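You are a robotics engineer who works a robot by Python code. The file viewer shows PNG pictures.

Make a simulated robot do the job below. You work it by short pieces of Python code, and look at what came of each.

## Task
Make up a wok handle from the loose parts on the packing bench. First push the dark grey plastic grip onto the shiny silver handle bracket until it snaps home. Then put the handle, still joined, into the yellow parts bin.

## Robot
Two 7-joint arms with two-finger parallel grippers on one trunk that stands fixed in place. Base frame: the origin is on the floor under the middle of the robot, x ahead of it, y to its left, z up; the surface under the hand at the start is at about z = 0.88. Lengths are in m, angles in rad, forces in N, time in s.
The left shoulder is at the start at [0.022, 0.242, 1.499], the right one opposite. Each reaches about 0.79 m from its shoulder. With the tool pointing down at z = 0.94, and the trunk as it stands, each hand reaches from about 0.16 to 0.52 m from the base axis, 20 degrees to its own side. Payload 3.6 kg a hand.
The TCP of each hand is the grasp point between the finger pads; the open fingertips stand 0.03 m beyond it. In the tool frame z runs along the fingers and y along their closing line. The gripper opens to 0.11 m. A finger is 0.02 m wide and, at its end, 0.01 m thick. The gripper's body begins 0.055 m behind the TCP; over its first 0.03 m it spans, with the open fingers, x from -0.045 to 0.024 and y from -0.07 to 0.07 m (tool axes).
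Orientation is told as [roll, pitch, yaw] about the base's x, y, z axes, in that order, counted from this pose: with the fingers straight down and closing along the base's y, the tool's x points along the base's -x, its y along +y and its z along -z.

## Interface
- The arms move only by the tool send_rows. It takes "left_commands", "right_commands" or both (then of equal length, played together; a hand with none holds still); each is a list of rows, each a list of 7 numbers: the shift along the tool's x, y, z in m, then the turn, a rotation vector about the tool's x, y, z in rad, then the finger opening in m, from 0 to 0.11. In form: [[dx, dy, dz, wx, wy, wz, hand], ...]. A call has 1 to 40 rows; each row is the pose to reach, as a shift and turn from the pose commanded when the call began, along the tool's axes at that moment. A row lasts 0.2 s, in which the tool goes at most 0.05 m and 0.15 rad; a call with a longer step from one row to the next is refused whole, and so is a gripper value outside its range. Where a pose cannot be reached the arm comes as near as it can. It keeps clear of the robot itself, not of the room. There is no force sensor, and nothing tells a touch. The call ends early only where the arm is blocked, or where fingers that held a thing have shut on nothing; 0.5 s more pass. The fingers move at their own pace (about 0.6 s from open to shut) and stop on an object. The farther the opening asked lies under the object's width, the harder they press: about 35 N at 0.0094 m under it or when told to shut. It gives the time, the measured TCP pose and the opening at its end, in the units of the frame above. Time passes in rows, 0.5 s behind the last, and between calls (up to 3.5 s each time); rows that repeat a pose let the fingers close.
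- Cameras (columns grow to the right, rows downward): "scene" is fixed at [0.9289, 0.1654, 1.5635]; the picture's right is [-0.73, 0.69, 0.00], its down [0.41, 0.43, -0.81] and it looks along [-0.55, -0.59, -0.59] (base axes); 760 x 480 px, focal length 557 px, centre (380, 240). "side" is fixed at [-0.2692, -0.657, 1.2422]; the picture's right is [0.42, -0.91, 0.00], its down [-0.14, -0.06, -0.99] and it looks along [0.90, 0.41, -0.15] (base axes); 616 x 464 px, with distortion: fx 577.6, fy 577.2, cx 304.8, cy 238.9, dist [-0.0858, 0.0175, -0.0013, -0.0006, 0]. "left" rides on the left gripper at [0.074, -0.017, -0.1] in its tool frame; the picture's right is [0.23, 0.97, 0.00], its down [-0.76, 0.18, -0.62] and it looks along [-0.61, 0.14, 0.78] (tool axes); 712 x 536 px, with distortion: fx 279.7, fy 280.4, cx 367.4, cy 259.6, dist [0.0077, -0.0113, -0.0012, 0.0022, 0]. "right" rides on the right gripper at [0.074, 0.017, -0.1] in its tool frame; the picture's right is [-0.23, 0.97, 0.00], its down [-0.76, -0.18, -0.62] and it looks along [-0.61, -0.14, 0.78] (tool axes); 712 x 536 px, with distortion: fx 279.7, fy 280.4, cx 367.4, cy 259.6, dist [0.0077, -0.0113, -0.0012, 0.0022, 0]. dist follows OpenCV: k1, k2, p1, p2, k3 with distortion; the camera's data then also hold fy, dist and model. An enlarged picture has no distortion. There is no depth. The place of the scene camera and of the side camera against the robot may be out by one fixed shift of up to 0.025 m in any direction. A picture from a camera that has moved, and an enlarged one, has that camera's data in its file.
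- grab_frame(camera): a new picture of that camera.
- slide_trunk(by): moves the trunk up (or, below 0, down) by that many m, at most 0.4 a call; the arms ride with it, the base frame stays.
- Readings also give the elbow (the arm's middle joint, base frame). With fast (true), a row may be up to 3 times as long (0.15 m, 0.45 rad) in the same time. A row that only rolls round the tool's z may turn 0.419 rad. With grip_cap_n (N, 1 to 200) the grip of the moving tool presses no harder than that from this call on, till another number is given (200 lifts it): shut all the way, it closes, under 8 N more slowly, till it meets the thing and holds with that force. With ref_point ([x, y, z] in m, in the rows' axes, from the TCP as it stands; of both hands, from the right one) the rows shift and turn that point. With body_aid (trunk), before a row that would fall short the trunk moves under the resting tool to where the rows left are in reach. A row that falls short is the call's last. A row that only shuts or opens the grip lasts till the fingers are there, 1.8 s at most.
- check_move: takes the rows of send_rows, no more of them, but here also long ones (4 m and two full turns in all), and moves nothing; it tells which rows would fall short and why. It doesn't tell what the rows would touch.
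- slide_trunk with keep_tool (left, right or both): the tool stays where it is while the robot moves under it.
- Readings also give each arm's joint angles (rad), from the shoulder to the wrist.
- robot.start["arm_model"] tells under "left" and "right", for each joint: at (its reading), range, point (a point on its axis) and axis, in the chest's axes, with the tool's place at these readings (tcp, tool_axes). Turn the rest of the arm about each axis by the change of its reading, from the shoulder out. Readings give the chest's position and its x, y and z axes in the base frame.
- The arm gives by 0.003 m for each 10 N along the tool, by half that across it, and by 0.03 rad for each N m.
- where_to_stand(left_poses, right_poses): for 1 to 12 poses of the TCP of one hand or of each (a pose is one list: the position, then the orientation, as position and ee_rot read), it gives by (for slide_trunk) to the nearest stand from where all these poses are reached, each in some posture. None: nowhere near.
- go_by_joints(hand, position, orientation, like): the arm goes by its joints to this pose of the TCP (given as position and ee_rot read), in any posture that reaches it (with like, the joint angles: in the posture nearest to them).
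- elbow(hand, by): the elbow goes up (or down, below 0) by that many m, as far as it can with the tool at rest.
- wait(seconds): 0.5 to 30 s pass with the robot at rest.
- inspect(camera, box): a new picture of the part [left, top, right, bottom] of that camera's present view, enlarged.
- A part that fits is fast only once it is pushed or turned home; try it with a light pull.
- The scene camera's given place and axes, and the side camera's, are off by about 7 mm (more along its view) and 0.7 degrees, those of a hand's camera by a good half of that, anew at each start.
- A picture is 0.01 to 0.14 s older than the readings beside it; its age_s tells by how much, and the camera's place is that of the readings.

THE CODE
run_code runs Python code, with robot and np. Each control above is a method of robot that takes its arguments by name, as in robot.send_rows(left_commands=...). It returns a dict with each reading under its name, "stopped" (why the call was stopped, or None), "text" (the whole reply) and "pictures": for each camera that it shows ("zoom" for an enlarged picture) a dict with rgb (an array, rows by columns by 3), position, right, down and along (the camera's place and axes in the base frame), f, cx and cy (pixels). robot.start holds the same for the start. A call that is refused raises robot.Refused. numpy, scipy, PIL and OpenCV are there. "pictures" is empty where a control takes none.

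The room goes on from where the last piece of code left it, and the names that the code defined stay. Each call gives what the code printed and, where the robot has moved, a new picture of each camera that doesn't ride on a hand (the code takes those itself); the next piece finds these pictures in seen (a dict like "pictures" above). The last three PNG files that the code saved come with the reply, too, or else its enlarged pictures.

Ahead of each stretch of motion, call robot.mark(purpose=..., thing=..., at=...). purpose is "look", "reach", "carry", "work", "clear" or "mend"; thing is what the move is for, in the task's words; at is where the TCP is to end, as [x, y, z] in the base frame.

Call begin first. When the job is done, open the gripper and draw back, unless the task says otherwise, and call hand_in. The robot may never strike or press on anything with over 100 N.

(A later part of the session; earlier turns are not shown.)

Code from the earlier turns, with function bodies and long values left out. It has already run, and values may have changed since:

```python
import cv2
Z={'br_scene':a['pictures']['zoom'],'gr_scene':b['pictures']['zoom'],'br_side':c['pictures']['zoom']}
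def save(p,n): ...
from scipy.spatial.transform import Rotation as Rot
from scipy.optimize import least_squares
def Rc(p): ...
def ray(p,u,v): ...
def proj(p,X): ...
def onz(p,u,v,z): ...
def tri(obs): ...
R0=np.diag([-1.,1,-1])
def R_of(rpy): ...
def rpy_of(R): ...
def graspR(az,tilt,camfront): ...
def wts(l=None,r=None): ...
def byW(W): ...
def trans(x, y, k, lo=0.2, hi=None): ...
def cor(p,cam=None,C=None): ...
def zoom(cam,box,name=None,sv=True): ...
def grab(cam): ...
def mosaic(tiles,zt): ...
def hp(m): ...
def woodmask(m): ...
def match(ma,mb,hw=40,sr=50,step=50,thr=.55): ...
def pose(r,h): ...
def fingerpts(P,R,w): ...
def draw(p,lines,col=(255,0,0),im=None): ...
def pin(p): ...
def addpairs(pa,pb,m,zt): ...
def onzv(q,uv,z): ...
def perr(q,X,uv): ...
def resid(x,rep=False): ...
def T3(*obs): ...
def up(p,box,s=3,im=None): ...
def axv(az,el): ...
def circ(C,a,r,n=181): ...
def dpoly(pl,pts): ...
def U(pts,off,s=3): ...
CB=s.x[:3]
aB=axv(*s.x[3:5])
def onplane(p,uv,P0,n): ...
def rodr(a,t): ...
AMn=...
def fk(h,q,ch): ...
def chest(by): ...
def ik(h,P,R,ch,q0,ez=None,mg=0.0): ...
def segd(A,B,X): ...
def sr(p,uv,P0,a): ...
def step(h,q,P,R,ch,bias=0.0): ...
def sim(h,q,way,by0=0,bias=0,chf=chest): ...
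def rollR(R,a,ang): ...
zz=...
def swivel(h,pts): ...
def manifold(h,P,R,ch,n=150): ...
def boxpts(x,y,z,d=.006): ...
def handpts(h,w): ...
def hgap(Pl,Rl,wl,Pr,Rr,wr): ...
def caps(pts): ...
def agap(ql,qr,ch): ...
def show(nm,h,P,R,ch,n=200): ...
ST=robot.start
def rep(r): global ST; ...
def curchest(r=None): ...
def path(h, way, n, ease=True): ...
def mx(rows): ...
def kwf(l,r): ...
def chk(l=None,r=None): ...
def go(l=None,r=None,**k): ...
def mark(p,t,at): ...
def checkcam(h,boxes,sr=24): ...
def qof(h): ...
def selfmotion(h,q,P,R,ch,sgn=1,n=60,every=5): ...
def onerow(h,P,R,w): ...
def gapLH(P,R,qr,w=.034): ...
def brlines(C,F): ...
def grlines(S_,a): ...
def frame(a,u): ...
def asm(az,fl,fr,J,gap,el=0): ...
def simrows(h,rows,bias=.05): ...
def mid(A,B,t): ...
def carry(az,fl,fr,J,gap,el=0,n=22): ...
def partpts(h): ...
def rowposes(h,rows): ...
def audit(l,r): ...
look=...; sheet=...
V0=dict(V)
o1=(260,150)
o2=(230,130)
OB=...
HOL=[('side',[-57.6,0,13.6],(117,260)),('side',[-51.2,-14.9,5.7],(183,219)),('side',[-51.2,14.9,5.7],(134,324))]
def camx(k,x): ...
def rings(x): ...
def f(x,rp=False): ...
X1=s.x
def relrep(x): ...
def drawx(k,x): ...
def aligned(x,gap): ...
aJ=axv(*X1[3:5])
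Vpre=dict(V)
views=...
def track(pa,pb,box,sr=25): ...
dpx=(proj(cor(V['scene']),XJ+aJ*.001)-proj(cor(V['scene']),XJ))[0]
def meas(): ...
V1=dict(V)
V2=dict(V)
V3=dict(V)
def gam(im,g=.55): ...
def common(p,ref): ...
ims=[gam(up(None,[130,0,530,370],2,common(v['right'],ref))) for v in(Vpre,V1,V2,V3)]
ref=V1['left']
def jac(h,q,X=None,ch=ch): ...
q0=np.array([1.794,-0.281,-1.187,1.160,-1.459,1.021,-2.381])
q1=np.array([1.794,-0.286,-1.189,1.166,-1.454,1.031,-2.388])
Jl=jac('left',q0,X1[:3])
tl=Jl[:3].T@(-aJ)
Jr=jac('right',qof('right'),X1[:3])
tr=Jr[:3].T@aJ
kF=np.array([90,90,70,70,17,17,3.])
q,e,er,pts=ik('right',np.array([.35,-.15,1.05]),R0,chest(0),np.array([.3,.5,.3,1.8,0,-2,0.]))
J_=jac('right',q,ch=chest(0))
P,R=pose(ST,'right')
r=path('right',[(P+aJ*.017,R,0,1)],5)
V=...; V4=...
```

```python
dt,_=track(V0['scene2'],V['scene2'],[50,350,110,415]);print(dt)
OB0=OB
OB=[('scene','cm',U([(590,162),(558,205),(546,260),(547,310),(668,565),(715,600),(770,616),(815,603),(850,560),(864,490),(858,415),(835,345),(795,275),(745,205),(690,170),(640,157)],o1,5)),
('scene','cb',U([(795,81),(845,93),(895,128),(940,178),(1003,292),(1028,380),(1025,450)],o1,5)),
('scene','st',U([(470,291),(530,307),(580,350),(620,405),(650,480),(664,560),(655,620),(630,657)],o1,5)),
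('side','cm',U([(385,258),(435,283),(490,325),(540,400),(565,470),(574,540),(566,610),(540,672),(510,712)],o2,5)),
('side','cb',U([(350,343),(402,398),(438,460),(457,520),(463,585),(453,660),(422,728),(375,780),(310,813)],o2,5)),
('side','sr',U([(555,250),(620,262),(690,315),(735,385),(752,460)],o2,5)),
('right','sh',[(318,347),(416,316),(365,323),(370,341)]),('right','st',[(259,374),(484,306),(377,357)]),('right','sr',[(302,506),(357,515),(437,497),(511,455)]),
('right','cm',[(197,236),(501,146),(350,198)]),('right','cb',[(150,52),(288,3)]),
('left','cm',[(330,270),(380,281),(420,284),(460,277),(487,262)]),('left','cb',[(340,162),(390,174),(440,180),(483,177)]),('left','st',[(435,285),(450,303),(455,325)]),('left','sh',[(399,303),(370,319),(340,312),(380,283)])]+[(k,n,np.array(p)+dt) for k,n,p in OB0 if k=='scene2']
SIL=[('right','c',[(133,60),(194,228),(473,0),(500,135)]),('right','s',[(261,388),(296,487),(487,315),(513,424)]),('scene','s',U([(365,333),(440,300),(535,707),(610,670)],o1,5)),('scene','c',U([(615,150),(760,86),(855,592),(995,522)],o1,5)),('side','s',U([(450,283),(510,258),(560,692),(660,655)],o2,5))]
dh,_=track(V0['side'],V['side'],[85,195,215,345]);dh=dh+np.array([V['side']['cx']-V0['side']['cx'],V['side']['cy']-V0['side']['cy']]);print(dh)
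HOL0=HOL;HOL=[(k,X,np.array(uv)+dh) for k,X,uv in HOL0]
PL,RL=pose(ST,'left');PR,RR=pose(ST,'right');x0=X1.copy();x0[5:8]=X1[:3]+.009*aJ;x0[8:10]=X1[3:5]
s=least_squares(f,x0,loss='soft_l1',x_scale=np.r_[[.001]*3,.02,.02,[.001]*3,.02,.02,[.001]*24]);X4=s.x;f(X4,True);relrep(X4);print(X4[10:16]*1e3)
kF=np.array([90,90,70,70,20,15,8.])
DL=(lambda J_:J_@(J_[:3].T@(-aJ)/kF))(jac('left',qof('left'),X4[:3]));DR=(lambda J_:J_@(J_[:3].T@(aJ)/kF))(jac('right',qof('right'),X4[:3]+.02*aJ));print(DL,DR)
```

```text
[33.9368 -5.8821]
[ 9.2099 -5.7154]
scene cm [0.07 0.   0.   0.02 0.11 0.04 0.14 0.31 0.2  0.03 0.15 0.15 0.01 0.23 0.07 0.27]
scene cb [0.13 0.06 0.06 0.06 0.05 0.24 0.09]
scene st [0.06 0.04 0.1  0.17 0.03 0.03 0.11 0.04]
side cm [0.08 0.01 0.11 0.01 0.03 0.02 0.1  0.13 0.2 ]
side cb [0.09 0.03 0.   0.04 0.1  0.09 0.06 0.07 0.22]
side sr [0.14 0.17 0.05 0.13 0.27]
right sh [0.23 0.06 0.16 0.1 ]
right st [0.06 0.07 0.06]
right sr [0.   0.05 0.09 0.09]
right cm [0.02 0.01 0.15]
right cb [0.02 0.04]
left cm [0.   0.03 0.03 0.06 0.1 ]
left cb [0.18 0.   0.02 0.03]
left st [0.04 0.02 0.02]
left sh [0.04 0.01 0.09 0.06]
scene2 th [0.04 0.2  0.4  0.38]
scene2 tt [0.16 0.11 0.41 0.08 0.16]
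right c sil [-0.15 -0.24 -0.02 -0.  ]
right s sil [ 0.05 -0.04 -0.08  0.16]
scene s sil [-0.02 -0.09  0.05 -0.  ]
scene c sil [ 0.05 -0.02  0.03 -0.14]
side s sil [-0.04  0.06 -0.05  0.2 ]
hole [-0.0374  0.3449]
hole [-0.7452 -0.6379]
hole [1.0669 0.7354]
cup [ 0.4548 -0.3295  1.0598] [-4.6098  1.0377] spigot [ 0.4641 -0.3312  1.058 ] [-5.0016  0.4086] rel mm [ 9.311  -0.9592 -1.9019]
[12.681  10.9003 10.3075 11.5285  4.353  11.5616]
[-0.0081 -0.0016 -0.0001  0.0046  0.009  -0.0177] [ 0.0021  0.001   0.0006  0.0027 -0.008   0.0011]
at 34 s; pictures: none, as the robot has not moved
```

```python
aJ=axv(*X4[3:5]);XJ=X4[:3]+.003*aJ
Pa,Ra=aligned(X4,.003);Pb_,_=aligned(X4,-.0112)
r=path('right',[(Pa,Ra,0,.4),(Pb_,Ra,0,.6)],9)
def meas():
    d,m=track(V4['scene'],V['scene'],[515,60,600,215]);print('left hand',d,m,'axial mm',round(d@dpx/(dpx@dpx),2))
    print('bracket in hand',track(Vpre['l2'],V['l2'],[340,410,420,495]),'grip in hand',track(Vpre['r2'],V['r2'],[180,240,330,290]),'cup vs grip',track(V1['r2'],V['r2'],[172,150,320,205]))
if chk(None,r):
    mark('work','dark grey plastic grip onto the shiny silver handle bracket',Pb_);go(None,r);views();meas()
```

```text
[(np.float64(0.0037), np.float64(0.005))] every row is in reach
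stopped None
clock 36.4
left_position [0.4346, -0.3017, 1.069]
left_ee_rot [-1.179, 0.075, -0.282]
left_grip_width 0.0171
left_joint angles [1.798, -0.281, -1.187, 1.162, -1.461, 1.021, -2.377]
left_elbow [0.4141, 0.1289, 1.0526]
right_position [0.5061, -0.3414, 1.0795]
right_ee_rot [0.413, -0.071, -0.083]
right_grip_width 0.0275
right_joint angles [2.787, -0.26, 2.164, 1.651, 0.314, 2.009, 1.522]
right_elbow [0.3166, -0.1826, 1.2961]
right joints allow a turn about the tool's z of [2.094, -4.712]
trunk travel left (down, up) [-0.177, 0.586]
chest position [0.1023, 0.0001, 1.0623]
chest axes [[0.9598, 0.0, -0.2807], [0.0, 1.0, 0.0002], [0.2807, -0.0002, 0.9598]]
left [-0.6289  1.3553 -0.9888]
right [-14.3926  -0.2602   1.961 ]
left hand [-0.0275 -0.1903] 0.93 axial mm -0.02
bracket in hand (array([-0.8901, -0.2204], dtype=float32), 0.96) grip in hand (array([-0.0945,  0.1476], dtype=float32), 0.99) cup vs grip (array([-3.8039, -6.7815], dtype=float32), 0.95)
at 36 s; pictures: scene, side, a.png, b.png, c.png
```

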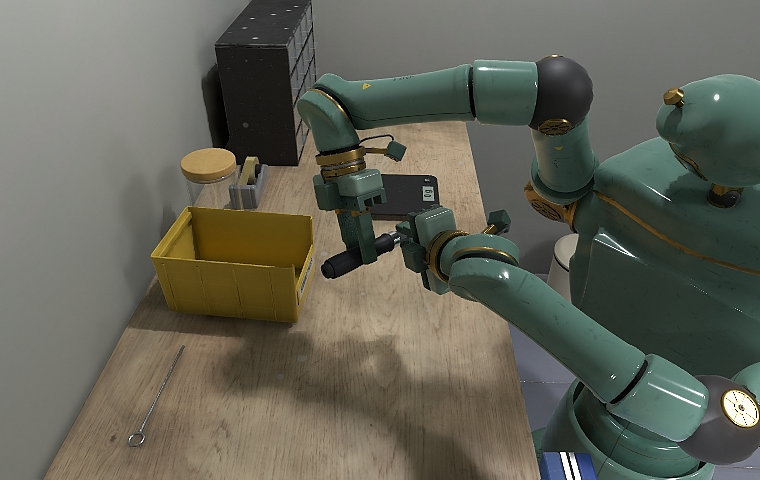

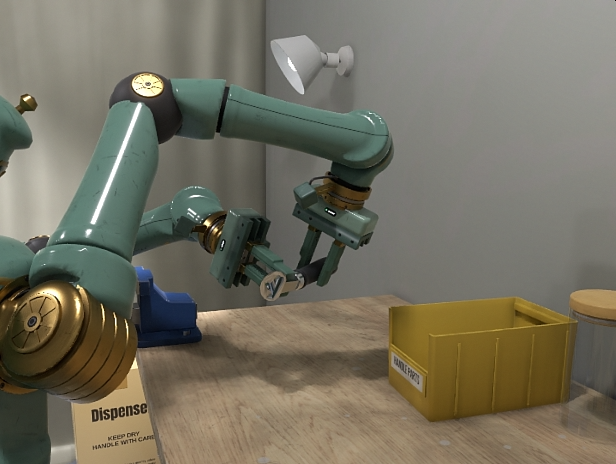

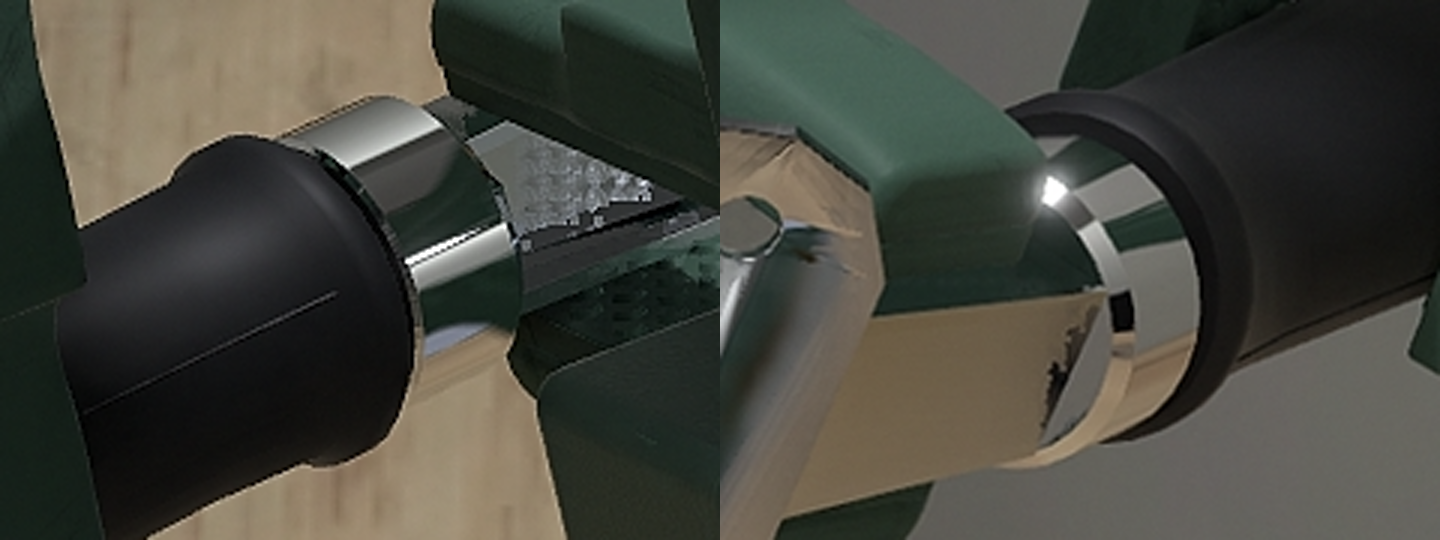

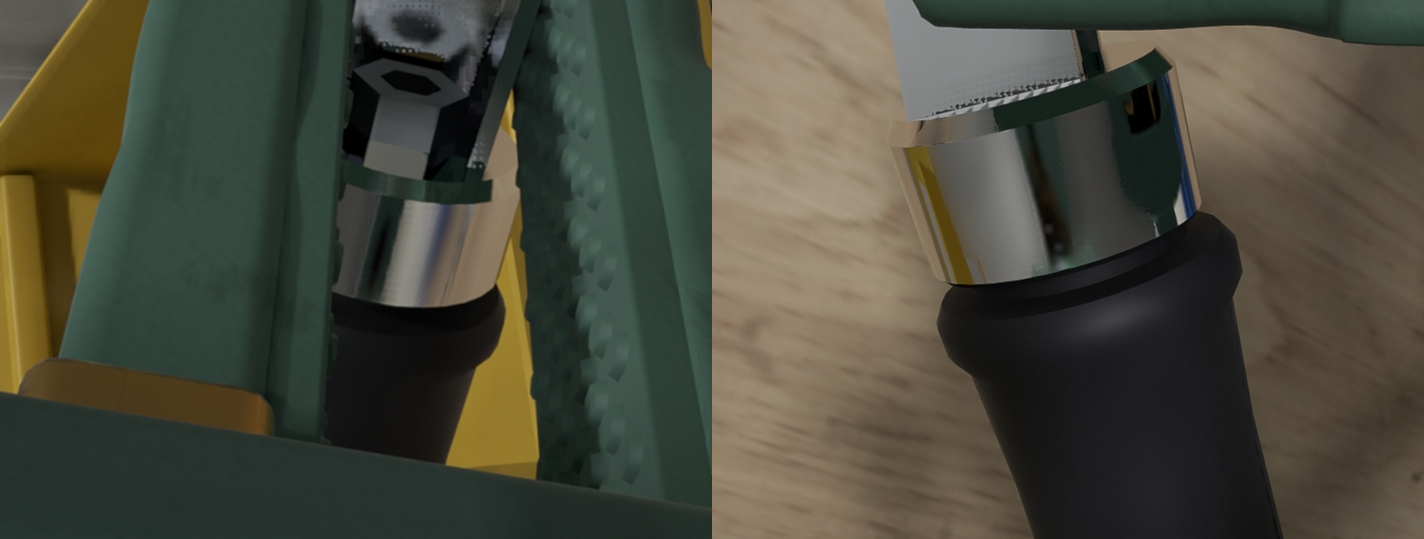

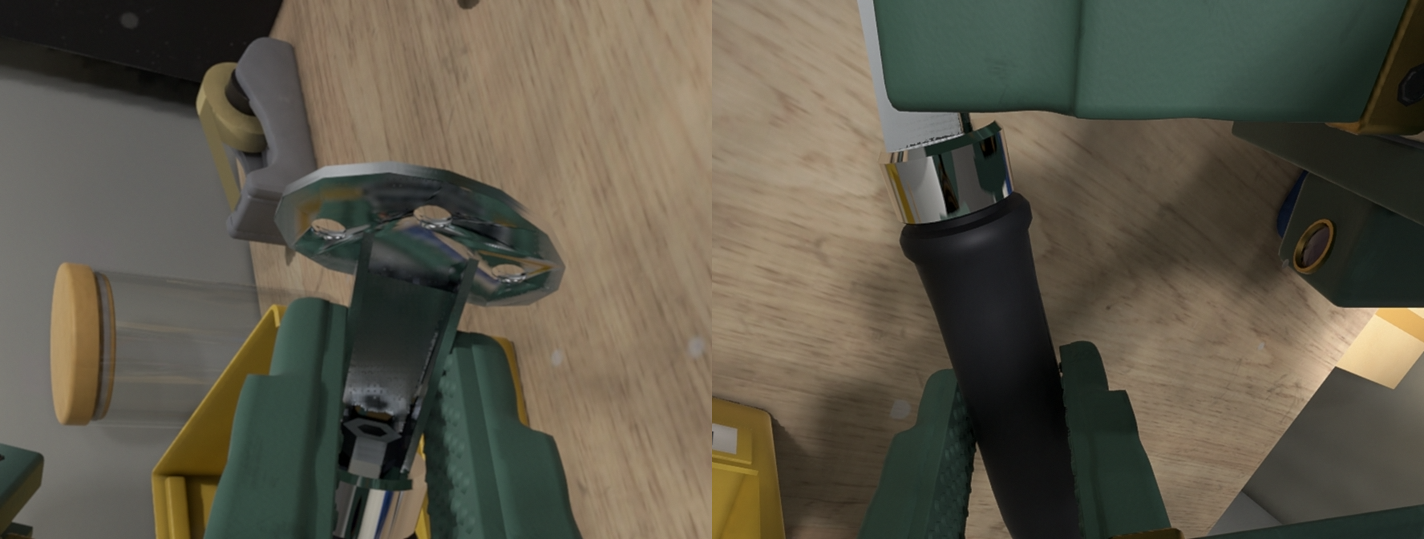

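```python
V5=dict(V);ST5=ST
DLm=np.array([-.0078,-.0013,-.0003,.005,.005,-.018]);DRm=np.array([.0024,.0007,.0005,.001,-.009,.001])
def delta_rows(h,d,about,n,w=0,hold=0):
    P,R=pose(ST,h);dR=Rot.from_rotvec(d[3:]).as_matrix()
    rows=path(h,[(about+d[:3]+dR@(P-about),dR@R,w,1)],n);return rows+[rows[-1]]*hold
K=2.1
l=delta_rows('left',-K*DLm,X4[:3],8,hold=1);r=delta_rows('right',-K*DRm+np.r_[-aJ*.002+np.array([0,-.0003,0]),0,0,0],X4[:3],8,hold=1)
if chk(l,r):
    go(l,r);views();meas()
```

```text
[(np.float64(0.003), np.float64(0.008)), (np.float64(0.0014), np.float64(0.004))] every row is in reach
stopped None
clock 38.5
left_position [0.4381, -0.3025, 1.0693]
left_ee_rot [-1.184, 0.079, -0.28]
left_grip_width 0.0165
left_joint angles [1.796, -0.281, -1.185, 1.154, -1.456, 1.023, -2.388]
left_elbow [0.4107, 0.1306, 1.0519]
right_position [0.5045, -0.3407, 1.0783]
right_ee_rot [0.415, -0.071, -0.092]
right_grip_width 0.0275
right_joint angles [2.786, -0.265, 2.155, 1.66, 0.318, 2.009, 1.52]
right_elbow [0.3178, -0.1835, 1.2953]
left joints allow a turn about the tool's z of [0.524, -6.283]
right joints allow a turn about the tool's z of [2.269, -4.712]
trunk travel left (down, up) [-0.177, 0.586]
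chest position [0.1022, 0.0, 1.0623]
chest axes [[0.9598, 0.0001, -0.2806], [0.0, 1.0, 0.0002], [0.2806, -0.0002, 0.9598]]
left [ 2.9289  0.8392 -0.7532]
right [-16.0651   0.3089   0.7911]
left hand [-6.9494  8.441 ] 0.88 axial mm 2.9
bracket in hand (array([  3.1921, -18.906 ], dtype=float32), 0.82) grip in hand (array([0.0241, 0.0261], dtype=float32), 0.99) cup vs grip (array([0.2339, 0.3601], dtype=float32), 0.94)
at 39 s; pictures: scene, side, a.png, b.png, c.png
```

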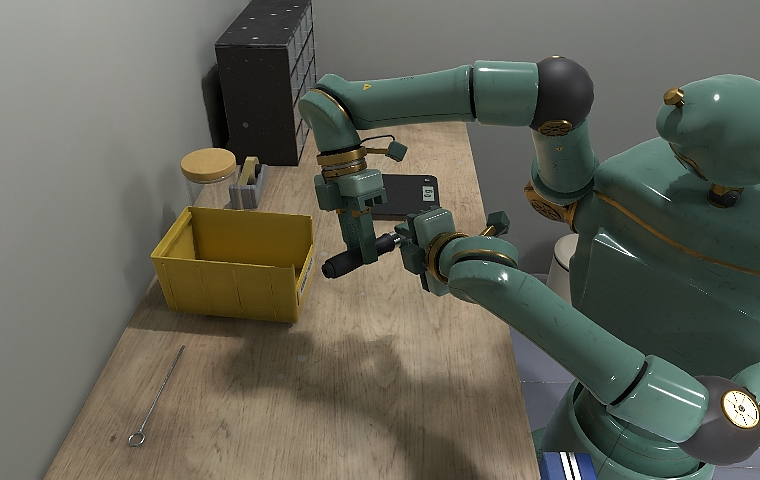

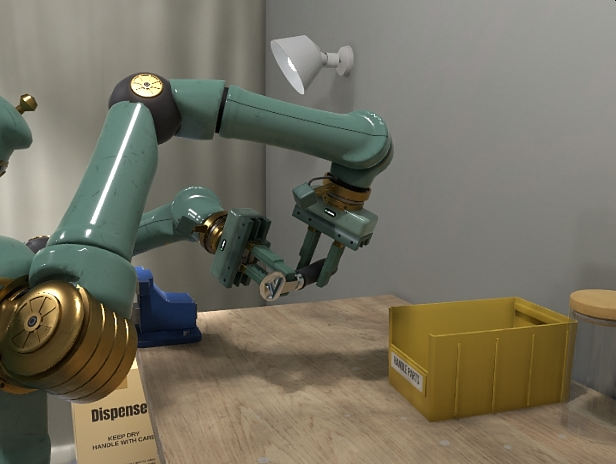

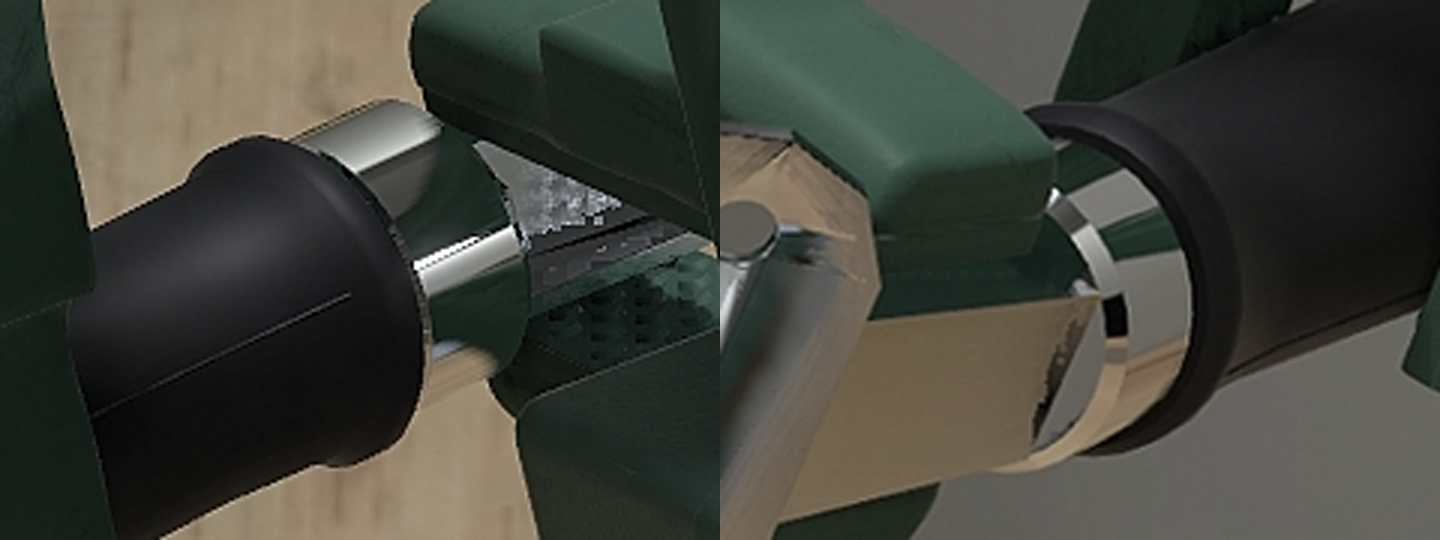

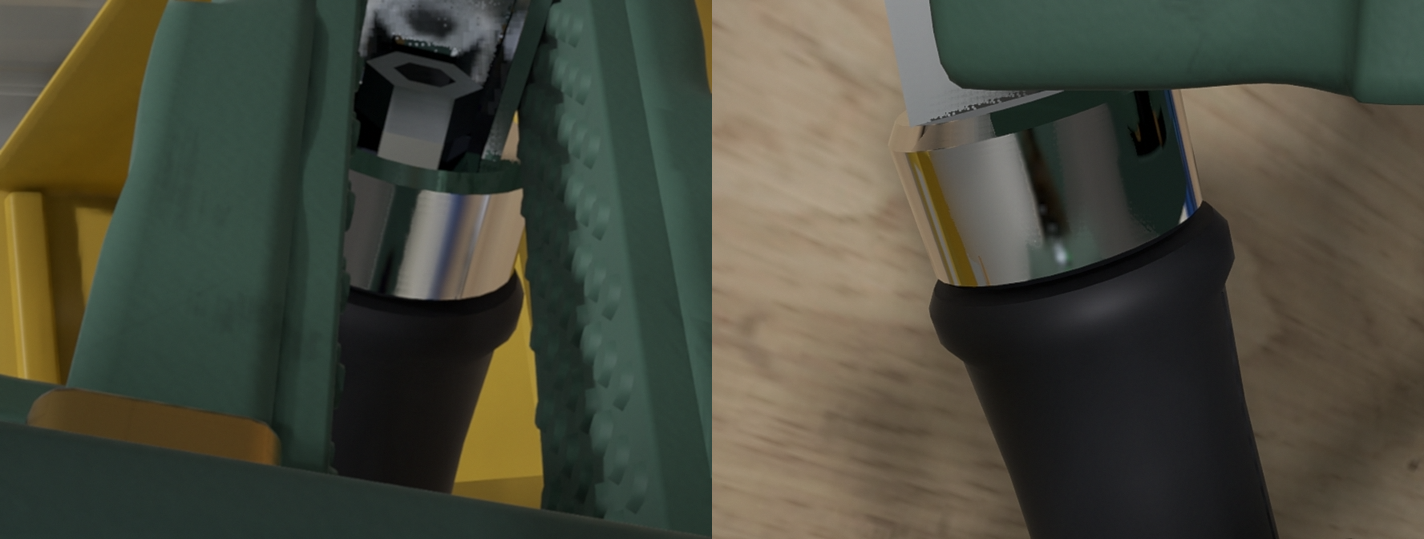

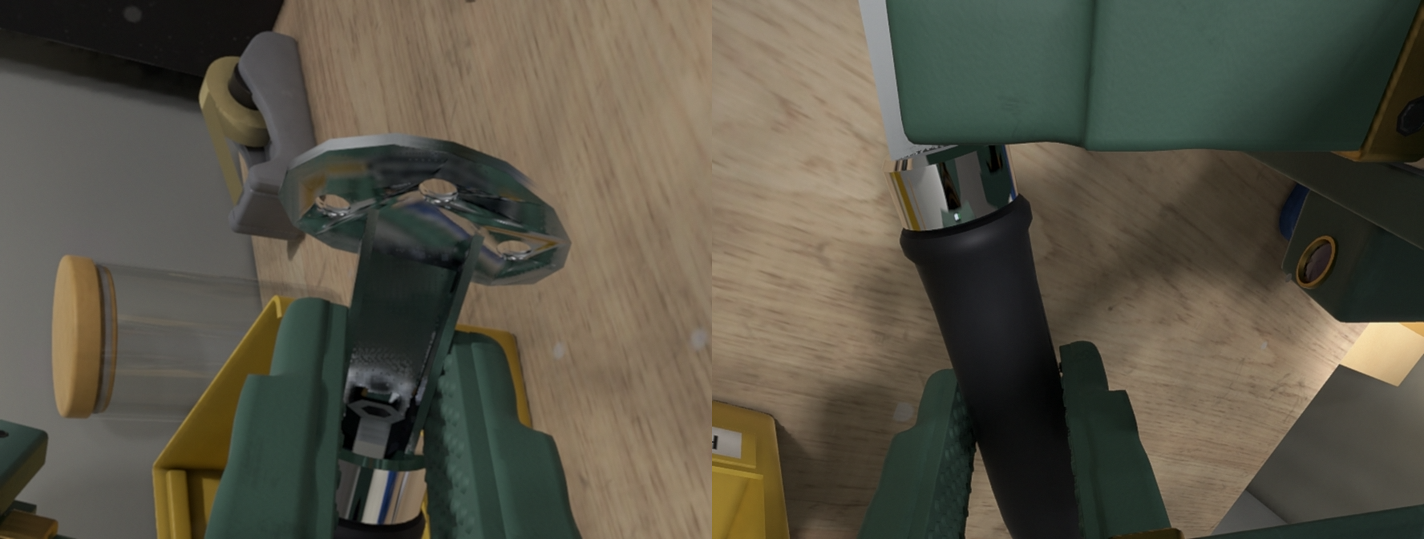

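```python
V6=dict(V)
l=delta_rows('left',K*DLm+np.r_[aJ*.0033,0,0,0],X4[:3],9);r=delta_rows('right',K*DRm+np.r_[aJ*.0042,0,0,0],X4[:3],9)
if chk(l,r):
    mark('work','light pull on the grip to check the snap fit',pose(ST,'right')[0]+aJ*.003);go(l,r);views();meas()
```

```text
[(np.float64(0.0022), np.float64(0.007)), (np.float64(0.0016), np.float64(0.003))] every row is in reach
stopped None
clock 40.5
left_position [0.4406, -0.3023, 1.07]
left_ee_rot [-1.18, 0.077, -0.275]
left_grip_width 0.0165
left_joint angles [1.801, -0.283, -1.183, 1.143, -1.456, 1.026, -2.391]
left_elbow [0.4126, 0.1299, 1.05]
right_position [0.5066, -0.34, 1.0782]
right_ee_rot [0.416, -0.071, -0.086]
right_grip_width 0.0275
right_joint angles [2.78, -0.262, 2.157, 1.649, 0.316, 2.016, 1.518]
right_elbow [0.3182, -0.1828, 1.292]
left joints allow a turn about the tool's z of [0.524, -6.283]
right joints allow a turn about the tool's z of [2.094, -4.712]
trunk travel left (down, up) [-0.177, 0.586]
chest position [0.1023, 0.0001, 1.0623]
chest axes [[0.9598, 0.0001, -0.2807], [0.0, 1.0, 0.0002], [0.2807, -0.0002, 0.9598]]
left [ 5.417   1.2394 -0.0981]
right [-14.0303   1.1754   0.6542]
left hand [-13.6303   8.1549] 0.88 axial mm 4.64
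bracket in hand (array([  3.1957, -19.07  ], dtype=float32), 0.83) grip in hand (array([-0.0226,  0.0449], dtype=float32), 0.99) cup vs grip (array([0.2477, 0.2344], dtype=float32), 0.93)
at 40 s; pictures: scene, side, a.png, b.png, c.png
```

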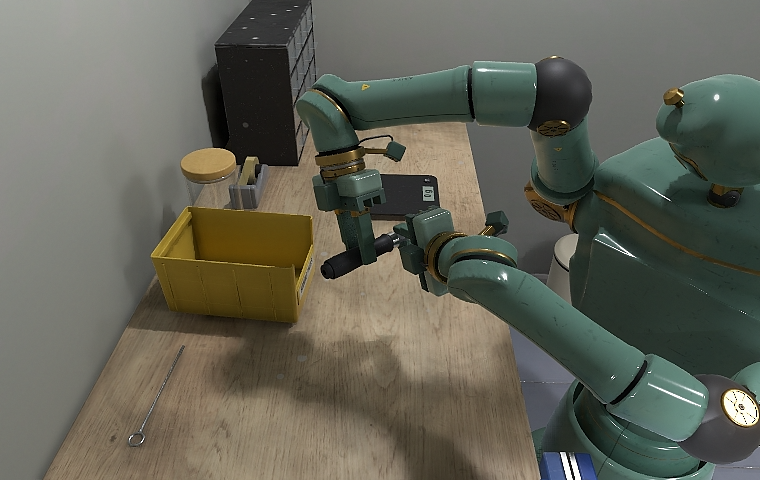

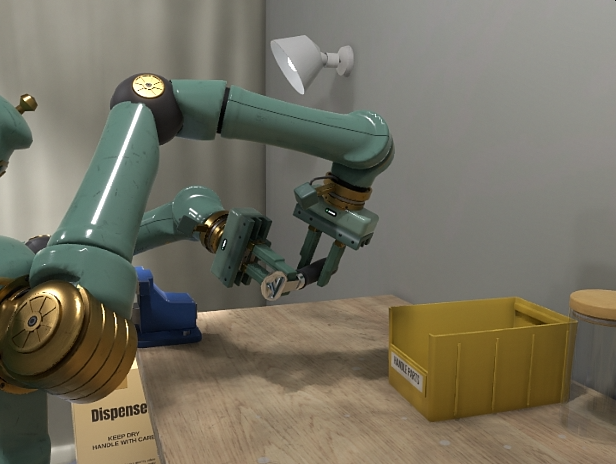

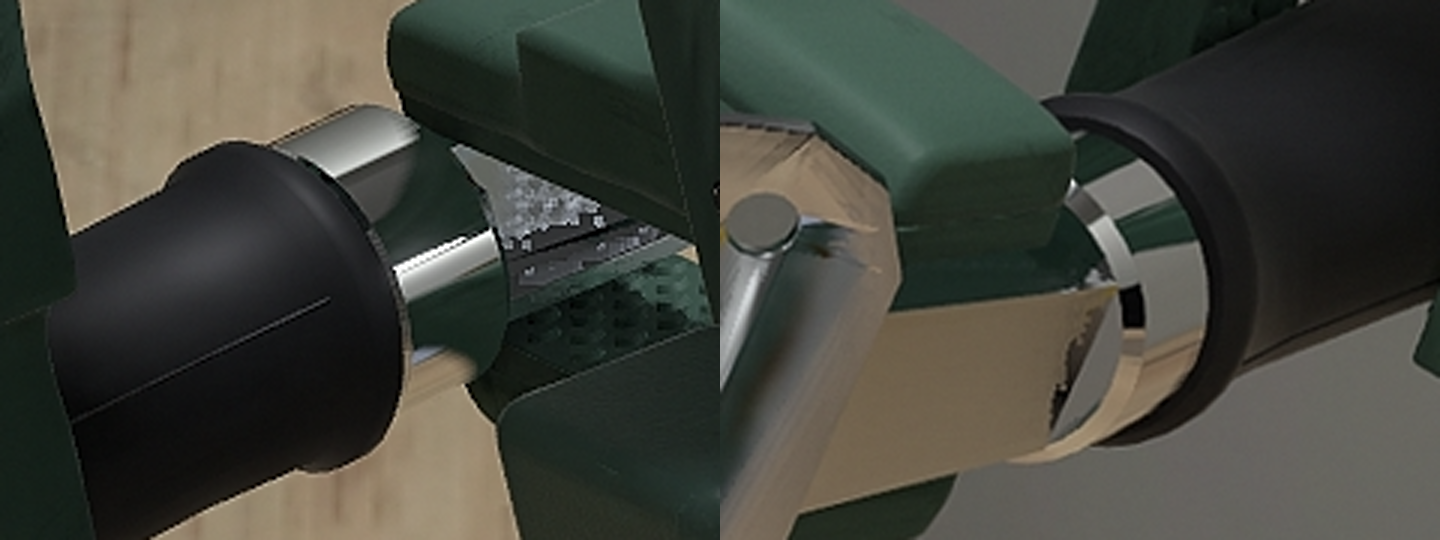

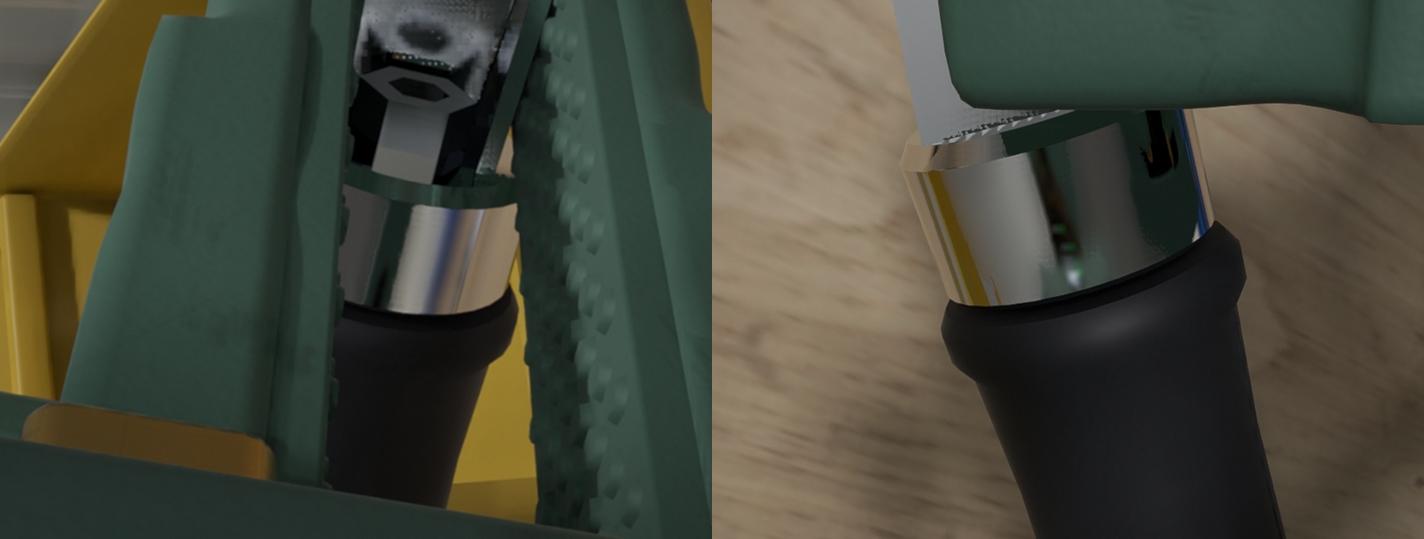

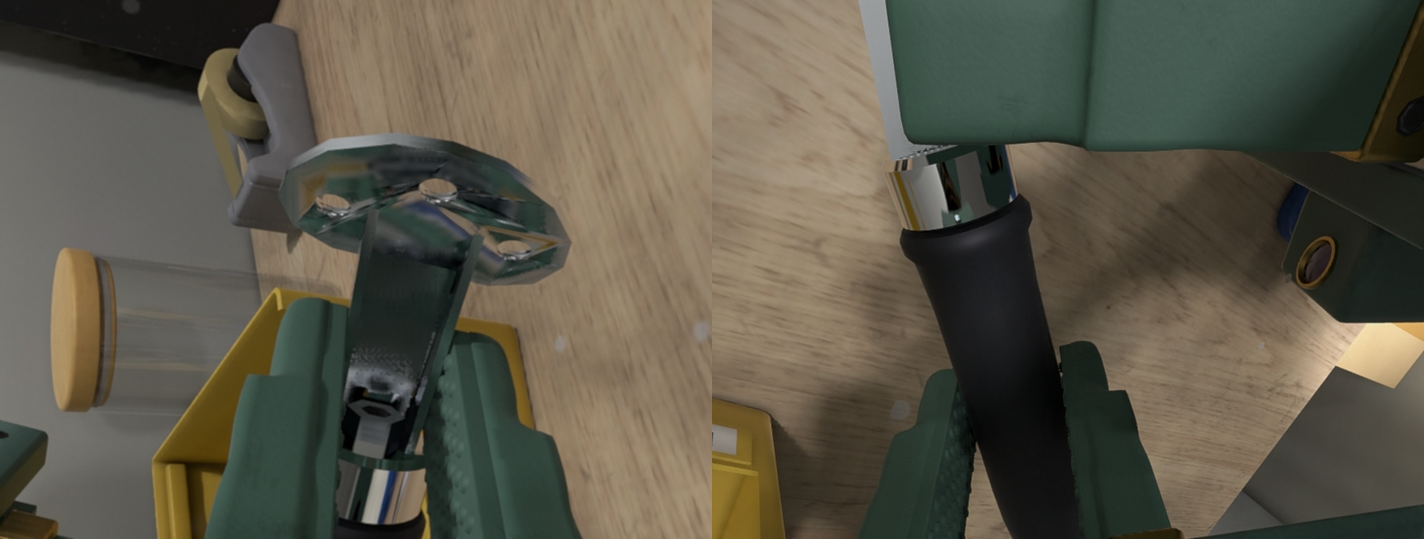

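```python
r=delta_rows('right',np.r_[aJ*.002,0,0,0],X4[:3],2)
go(None,r);views();meas()
```

```text
stopped None
clock 41.1
left_position [0.4387, -0.3024, 1.0701]
left_ee_rot [-1.18, 0.076, -0.284]
left_grip_width 0.0165
left_joint angles [1.799, -0.286, -1.183, 1.143, -1.452, 1.03, -2.396]
left_elbow [0.4106, 0.1274, 1.0524]
right_position [0.5108, -0.3413, 1.0791]
right_ee_rot [0.416, -0.071, -0.086]
right_grip_width 0.0275
right_joint angles [2.773, -0.257, 2.157, 1.632, 0.318, 2.023, 1.524]
right_elbow [0.3176, -0.1843, 1.2927]
right joints allow a turn about the tool's z of [2.094, -4.712]
trunk travel left (down, up) [-0.177, 0.586]
chest position [0.1024, 0.0, 1.0623]
chest axes [[0.9598, 0.0001, -0.2808], [0.0, 1.0, 0.0003], [0.2808, -0.0003, 0.9598]]
left [3.5333 0.9871 0.036 ]
right [-9.7238  0.2172  1.4764]
left hand [-11.8601   4.8393] 0.9 axial mm 3.75
bracket in hand (array([  3.2078, -18.9521], dtype=float32), 0.82) grip in hand (array([-0.0816,  0.3288], dtype=float32), 0.99) cup vs grip (array([-7.3042, -9.5136], dtype=float32), 0.83)
at 41 s; pictures: scene, side, a.png, b.png, c.png
```

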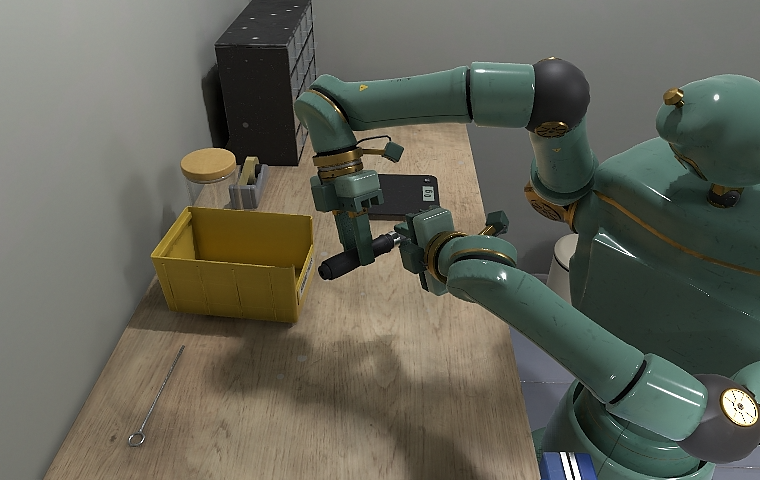

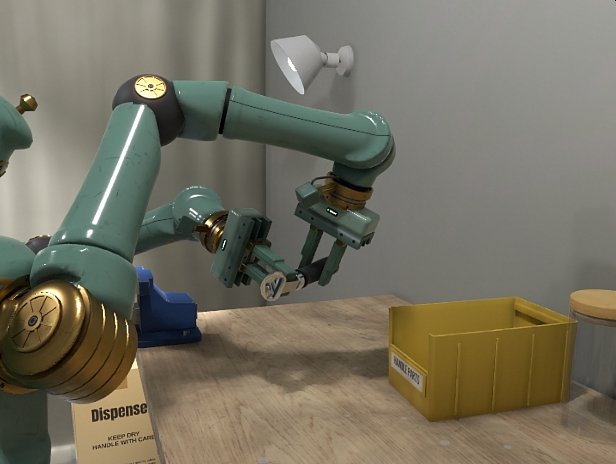

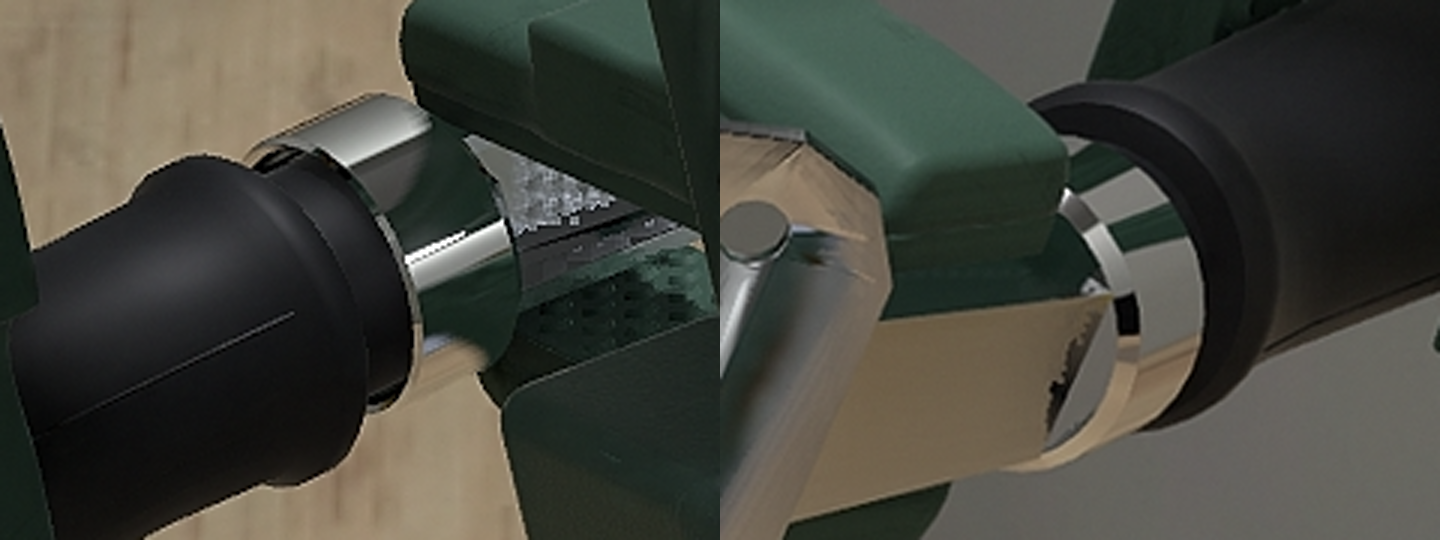

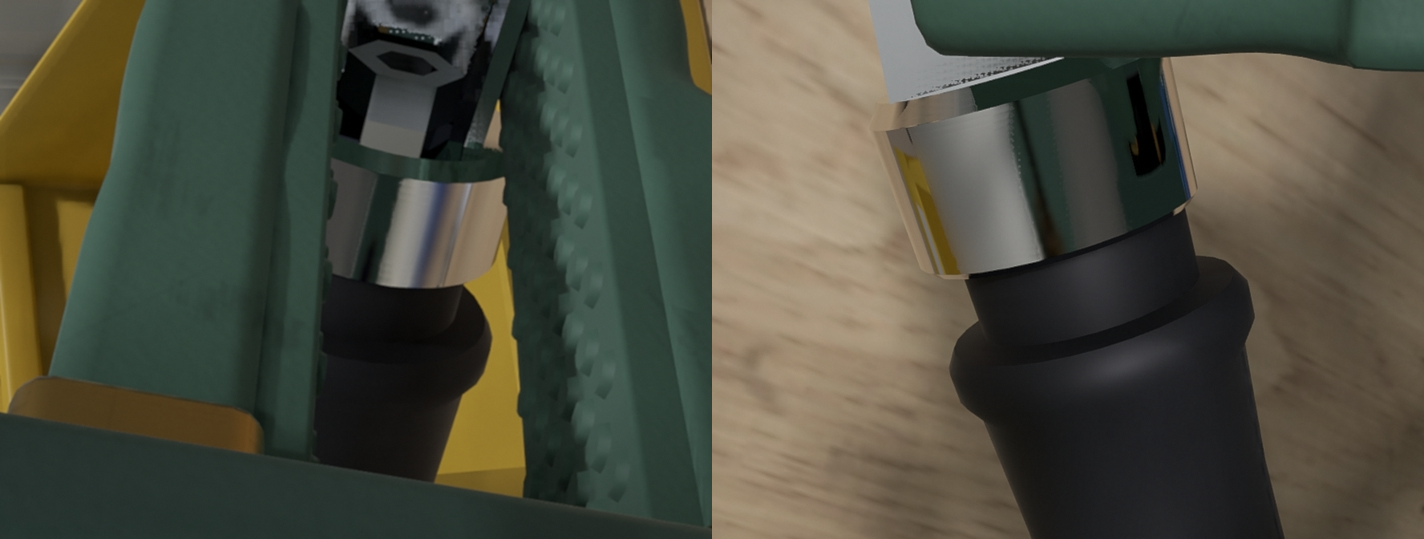

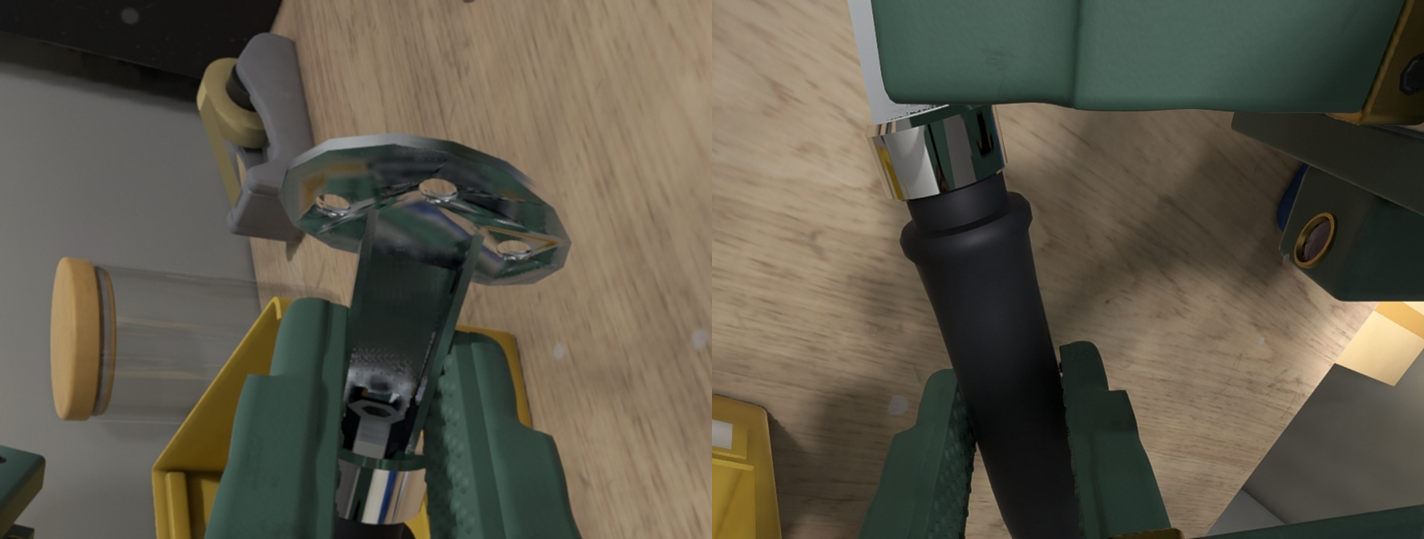

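```python
V7=dict(V)
print('bottom hole along axis',sr(Z['br_scene'],U((271,704),(250,80)),CB,aB))
q=cor(Z['br_scene']);pts=U([(234,704),(308,706),(270,736),(245,728),(297,728)],(250,80))
s_=least_squares(lambda x:dpoly(proj(q,circ(CB-aB*x[0],aB,x[1])),pts),[.011,.003],x_scale=.001);print('hole depth,r',s_.x)
pts=U([(125,715),(160,770),(220,808),(290,823),(360,808),(395,785)],(250,80))
s_=least_squares(lambda x:dpoly(proj(q,circ(CB-aB*x[0],aB,x[1])),pts),[.010,.0117],x_scale=.001);print('inner ring depth,r',s_.x)
q=cor(V4['scene']);pts=U([(718,260),(735,330),(770,400),(810,460)],o1,5)
s_=least_squares(lambda x:dpoly(proj(q,circ(X4[:3]-aJ*x[0],aJ,.0115)),pts),[.010],x_scale=.001);print('inner ring depth',s_.x)
# seat: cup rings seen by right camera, in the frame of V4's right picture (grip fixed in it)
Vk=V;V=V4;q=camx('right',X4);V=Vk;S_,g=X4[5:8],axv(*X4[8:10])
def to4(uv):
    p=V1['right'];uv=U(uv,(130,0),2);return (uv-[p['cx'],p['cy']])/p['f']*q['f']+[q['cx'],q['cy']]
cm=to4([(160,520),(220,527),(300,522),(400,503),(500,472),(600,427),(660,390)]);cb=to4([(62,252),(140,255),(280,222),(400,188),(520,150),(610,103)])
F=frame(g,zz)
def ff(x):
    C=S_+F@x[:3];return np.r_[dpoly(proj(q,circ(C-g*.0003,g,X4[10]-.0001)),cm),dpoly(proj(q,circ(C-g*X4[11],g,X4[10]-.0001)),cb),x[2]/.0002]
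s_=least_squares(ff,[.011,0,0],x_scale=.001);print('seat depth, lateral',s_.x*1e3,'spigot length',X4[13]*1e3,np.abs(s_.fun).mean())
```

```text
bottom hole along axis (np.float64(-9.4), np.float64(-0.1))
hole depth,r [0.0091 0.0028]
inner ring depth,r [0.0101 0.0115]
inner ring depth [0.0105]
seat depth, lateral [10.8171 -0.1747  0.1421] spigot length 11.528532308184406 0.8023782480737757
at 41 s; pictures: none, as the robot has not moved
```

```python
P,R=pose(ST,'right');r=path('right',[(P+aJ*.0148+np.array([0,-.0005,-.0004]),R,0,1)],5)
if chk(None,r):
    mark('mend','dark grey plastic grip, drawn clear to press it home again',P+aJ*.0148);go(None,r)
    V=look(X1[:3]+.005*axv(*X1[3:5]));V['scene2']=zoom('scene',[295,215,422,295]);V8=dict(V)
    save(up(V['scene'],[260,150,500,340],5),'a.png');save(gam(up(V['side'],[230,130,440,320],5),.7),'b.png');sheet([gam(V['left']['rgb'],.7),gam(V['right']['rgb'],.7)],'c.png')
```

```text
[(np.float64(0.0046), np.float64(0.0))] every row is in reach
stopped None
clock 42.4
left_position [0.4388, -0.3023, 1.0702]
left_ee_rot [-1.18, 0.078, -0.284]
left_grip_width 0.0165
left_joint angles [1.799, -0.286, -1.183, 1.143, -1.452, 1.03, -2.396]
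left_elbow [0.4102, 0.1259, 1.0533]
right_position [0.525, -0.342, 1.0787]
right_ee_rot [0.416, -0.071, -0.088]
right_grip_width 0.0275
right_joint angles [2.752, -0.23, 2.173, 1.569, 0.325, 2.019, 1.562]
right_elbow [0.3252, -0.1957, 1.2898]
right joints allow a turn about the tool's z of [1.92, -4.887]
trunk travel left (down, up) [-0.177, 0.586]
chest position [0.1024, 0.0001, 1.0625]
chest axes [[0.9598, 0.0001, -0.2806], [0.0, 1.0, 0.0002], [0.2806, -0.0002, 0.9598]]
at 42 s; pictures: scene, side, a.png, b.png, c.png
```

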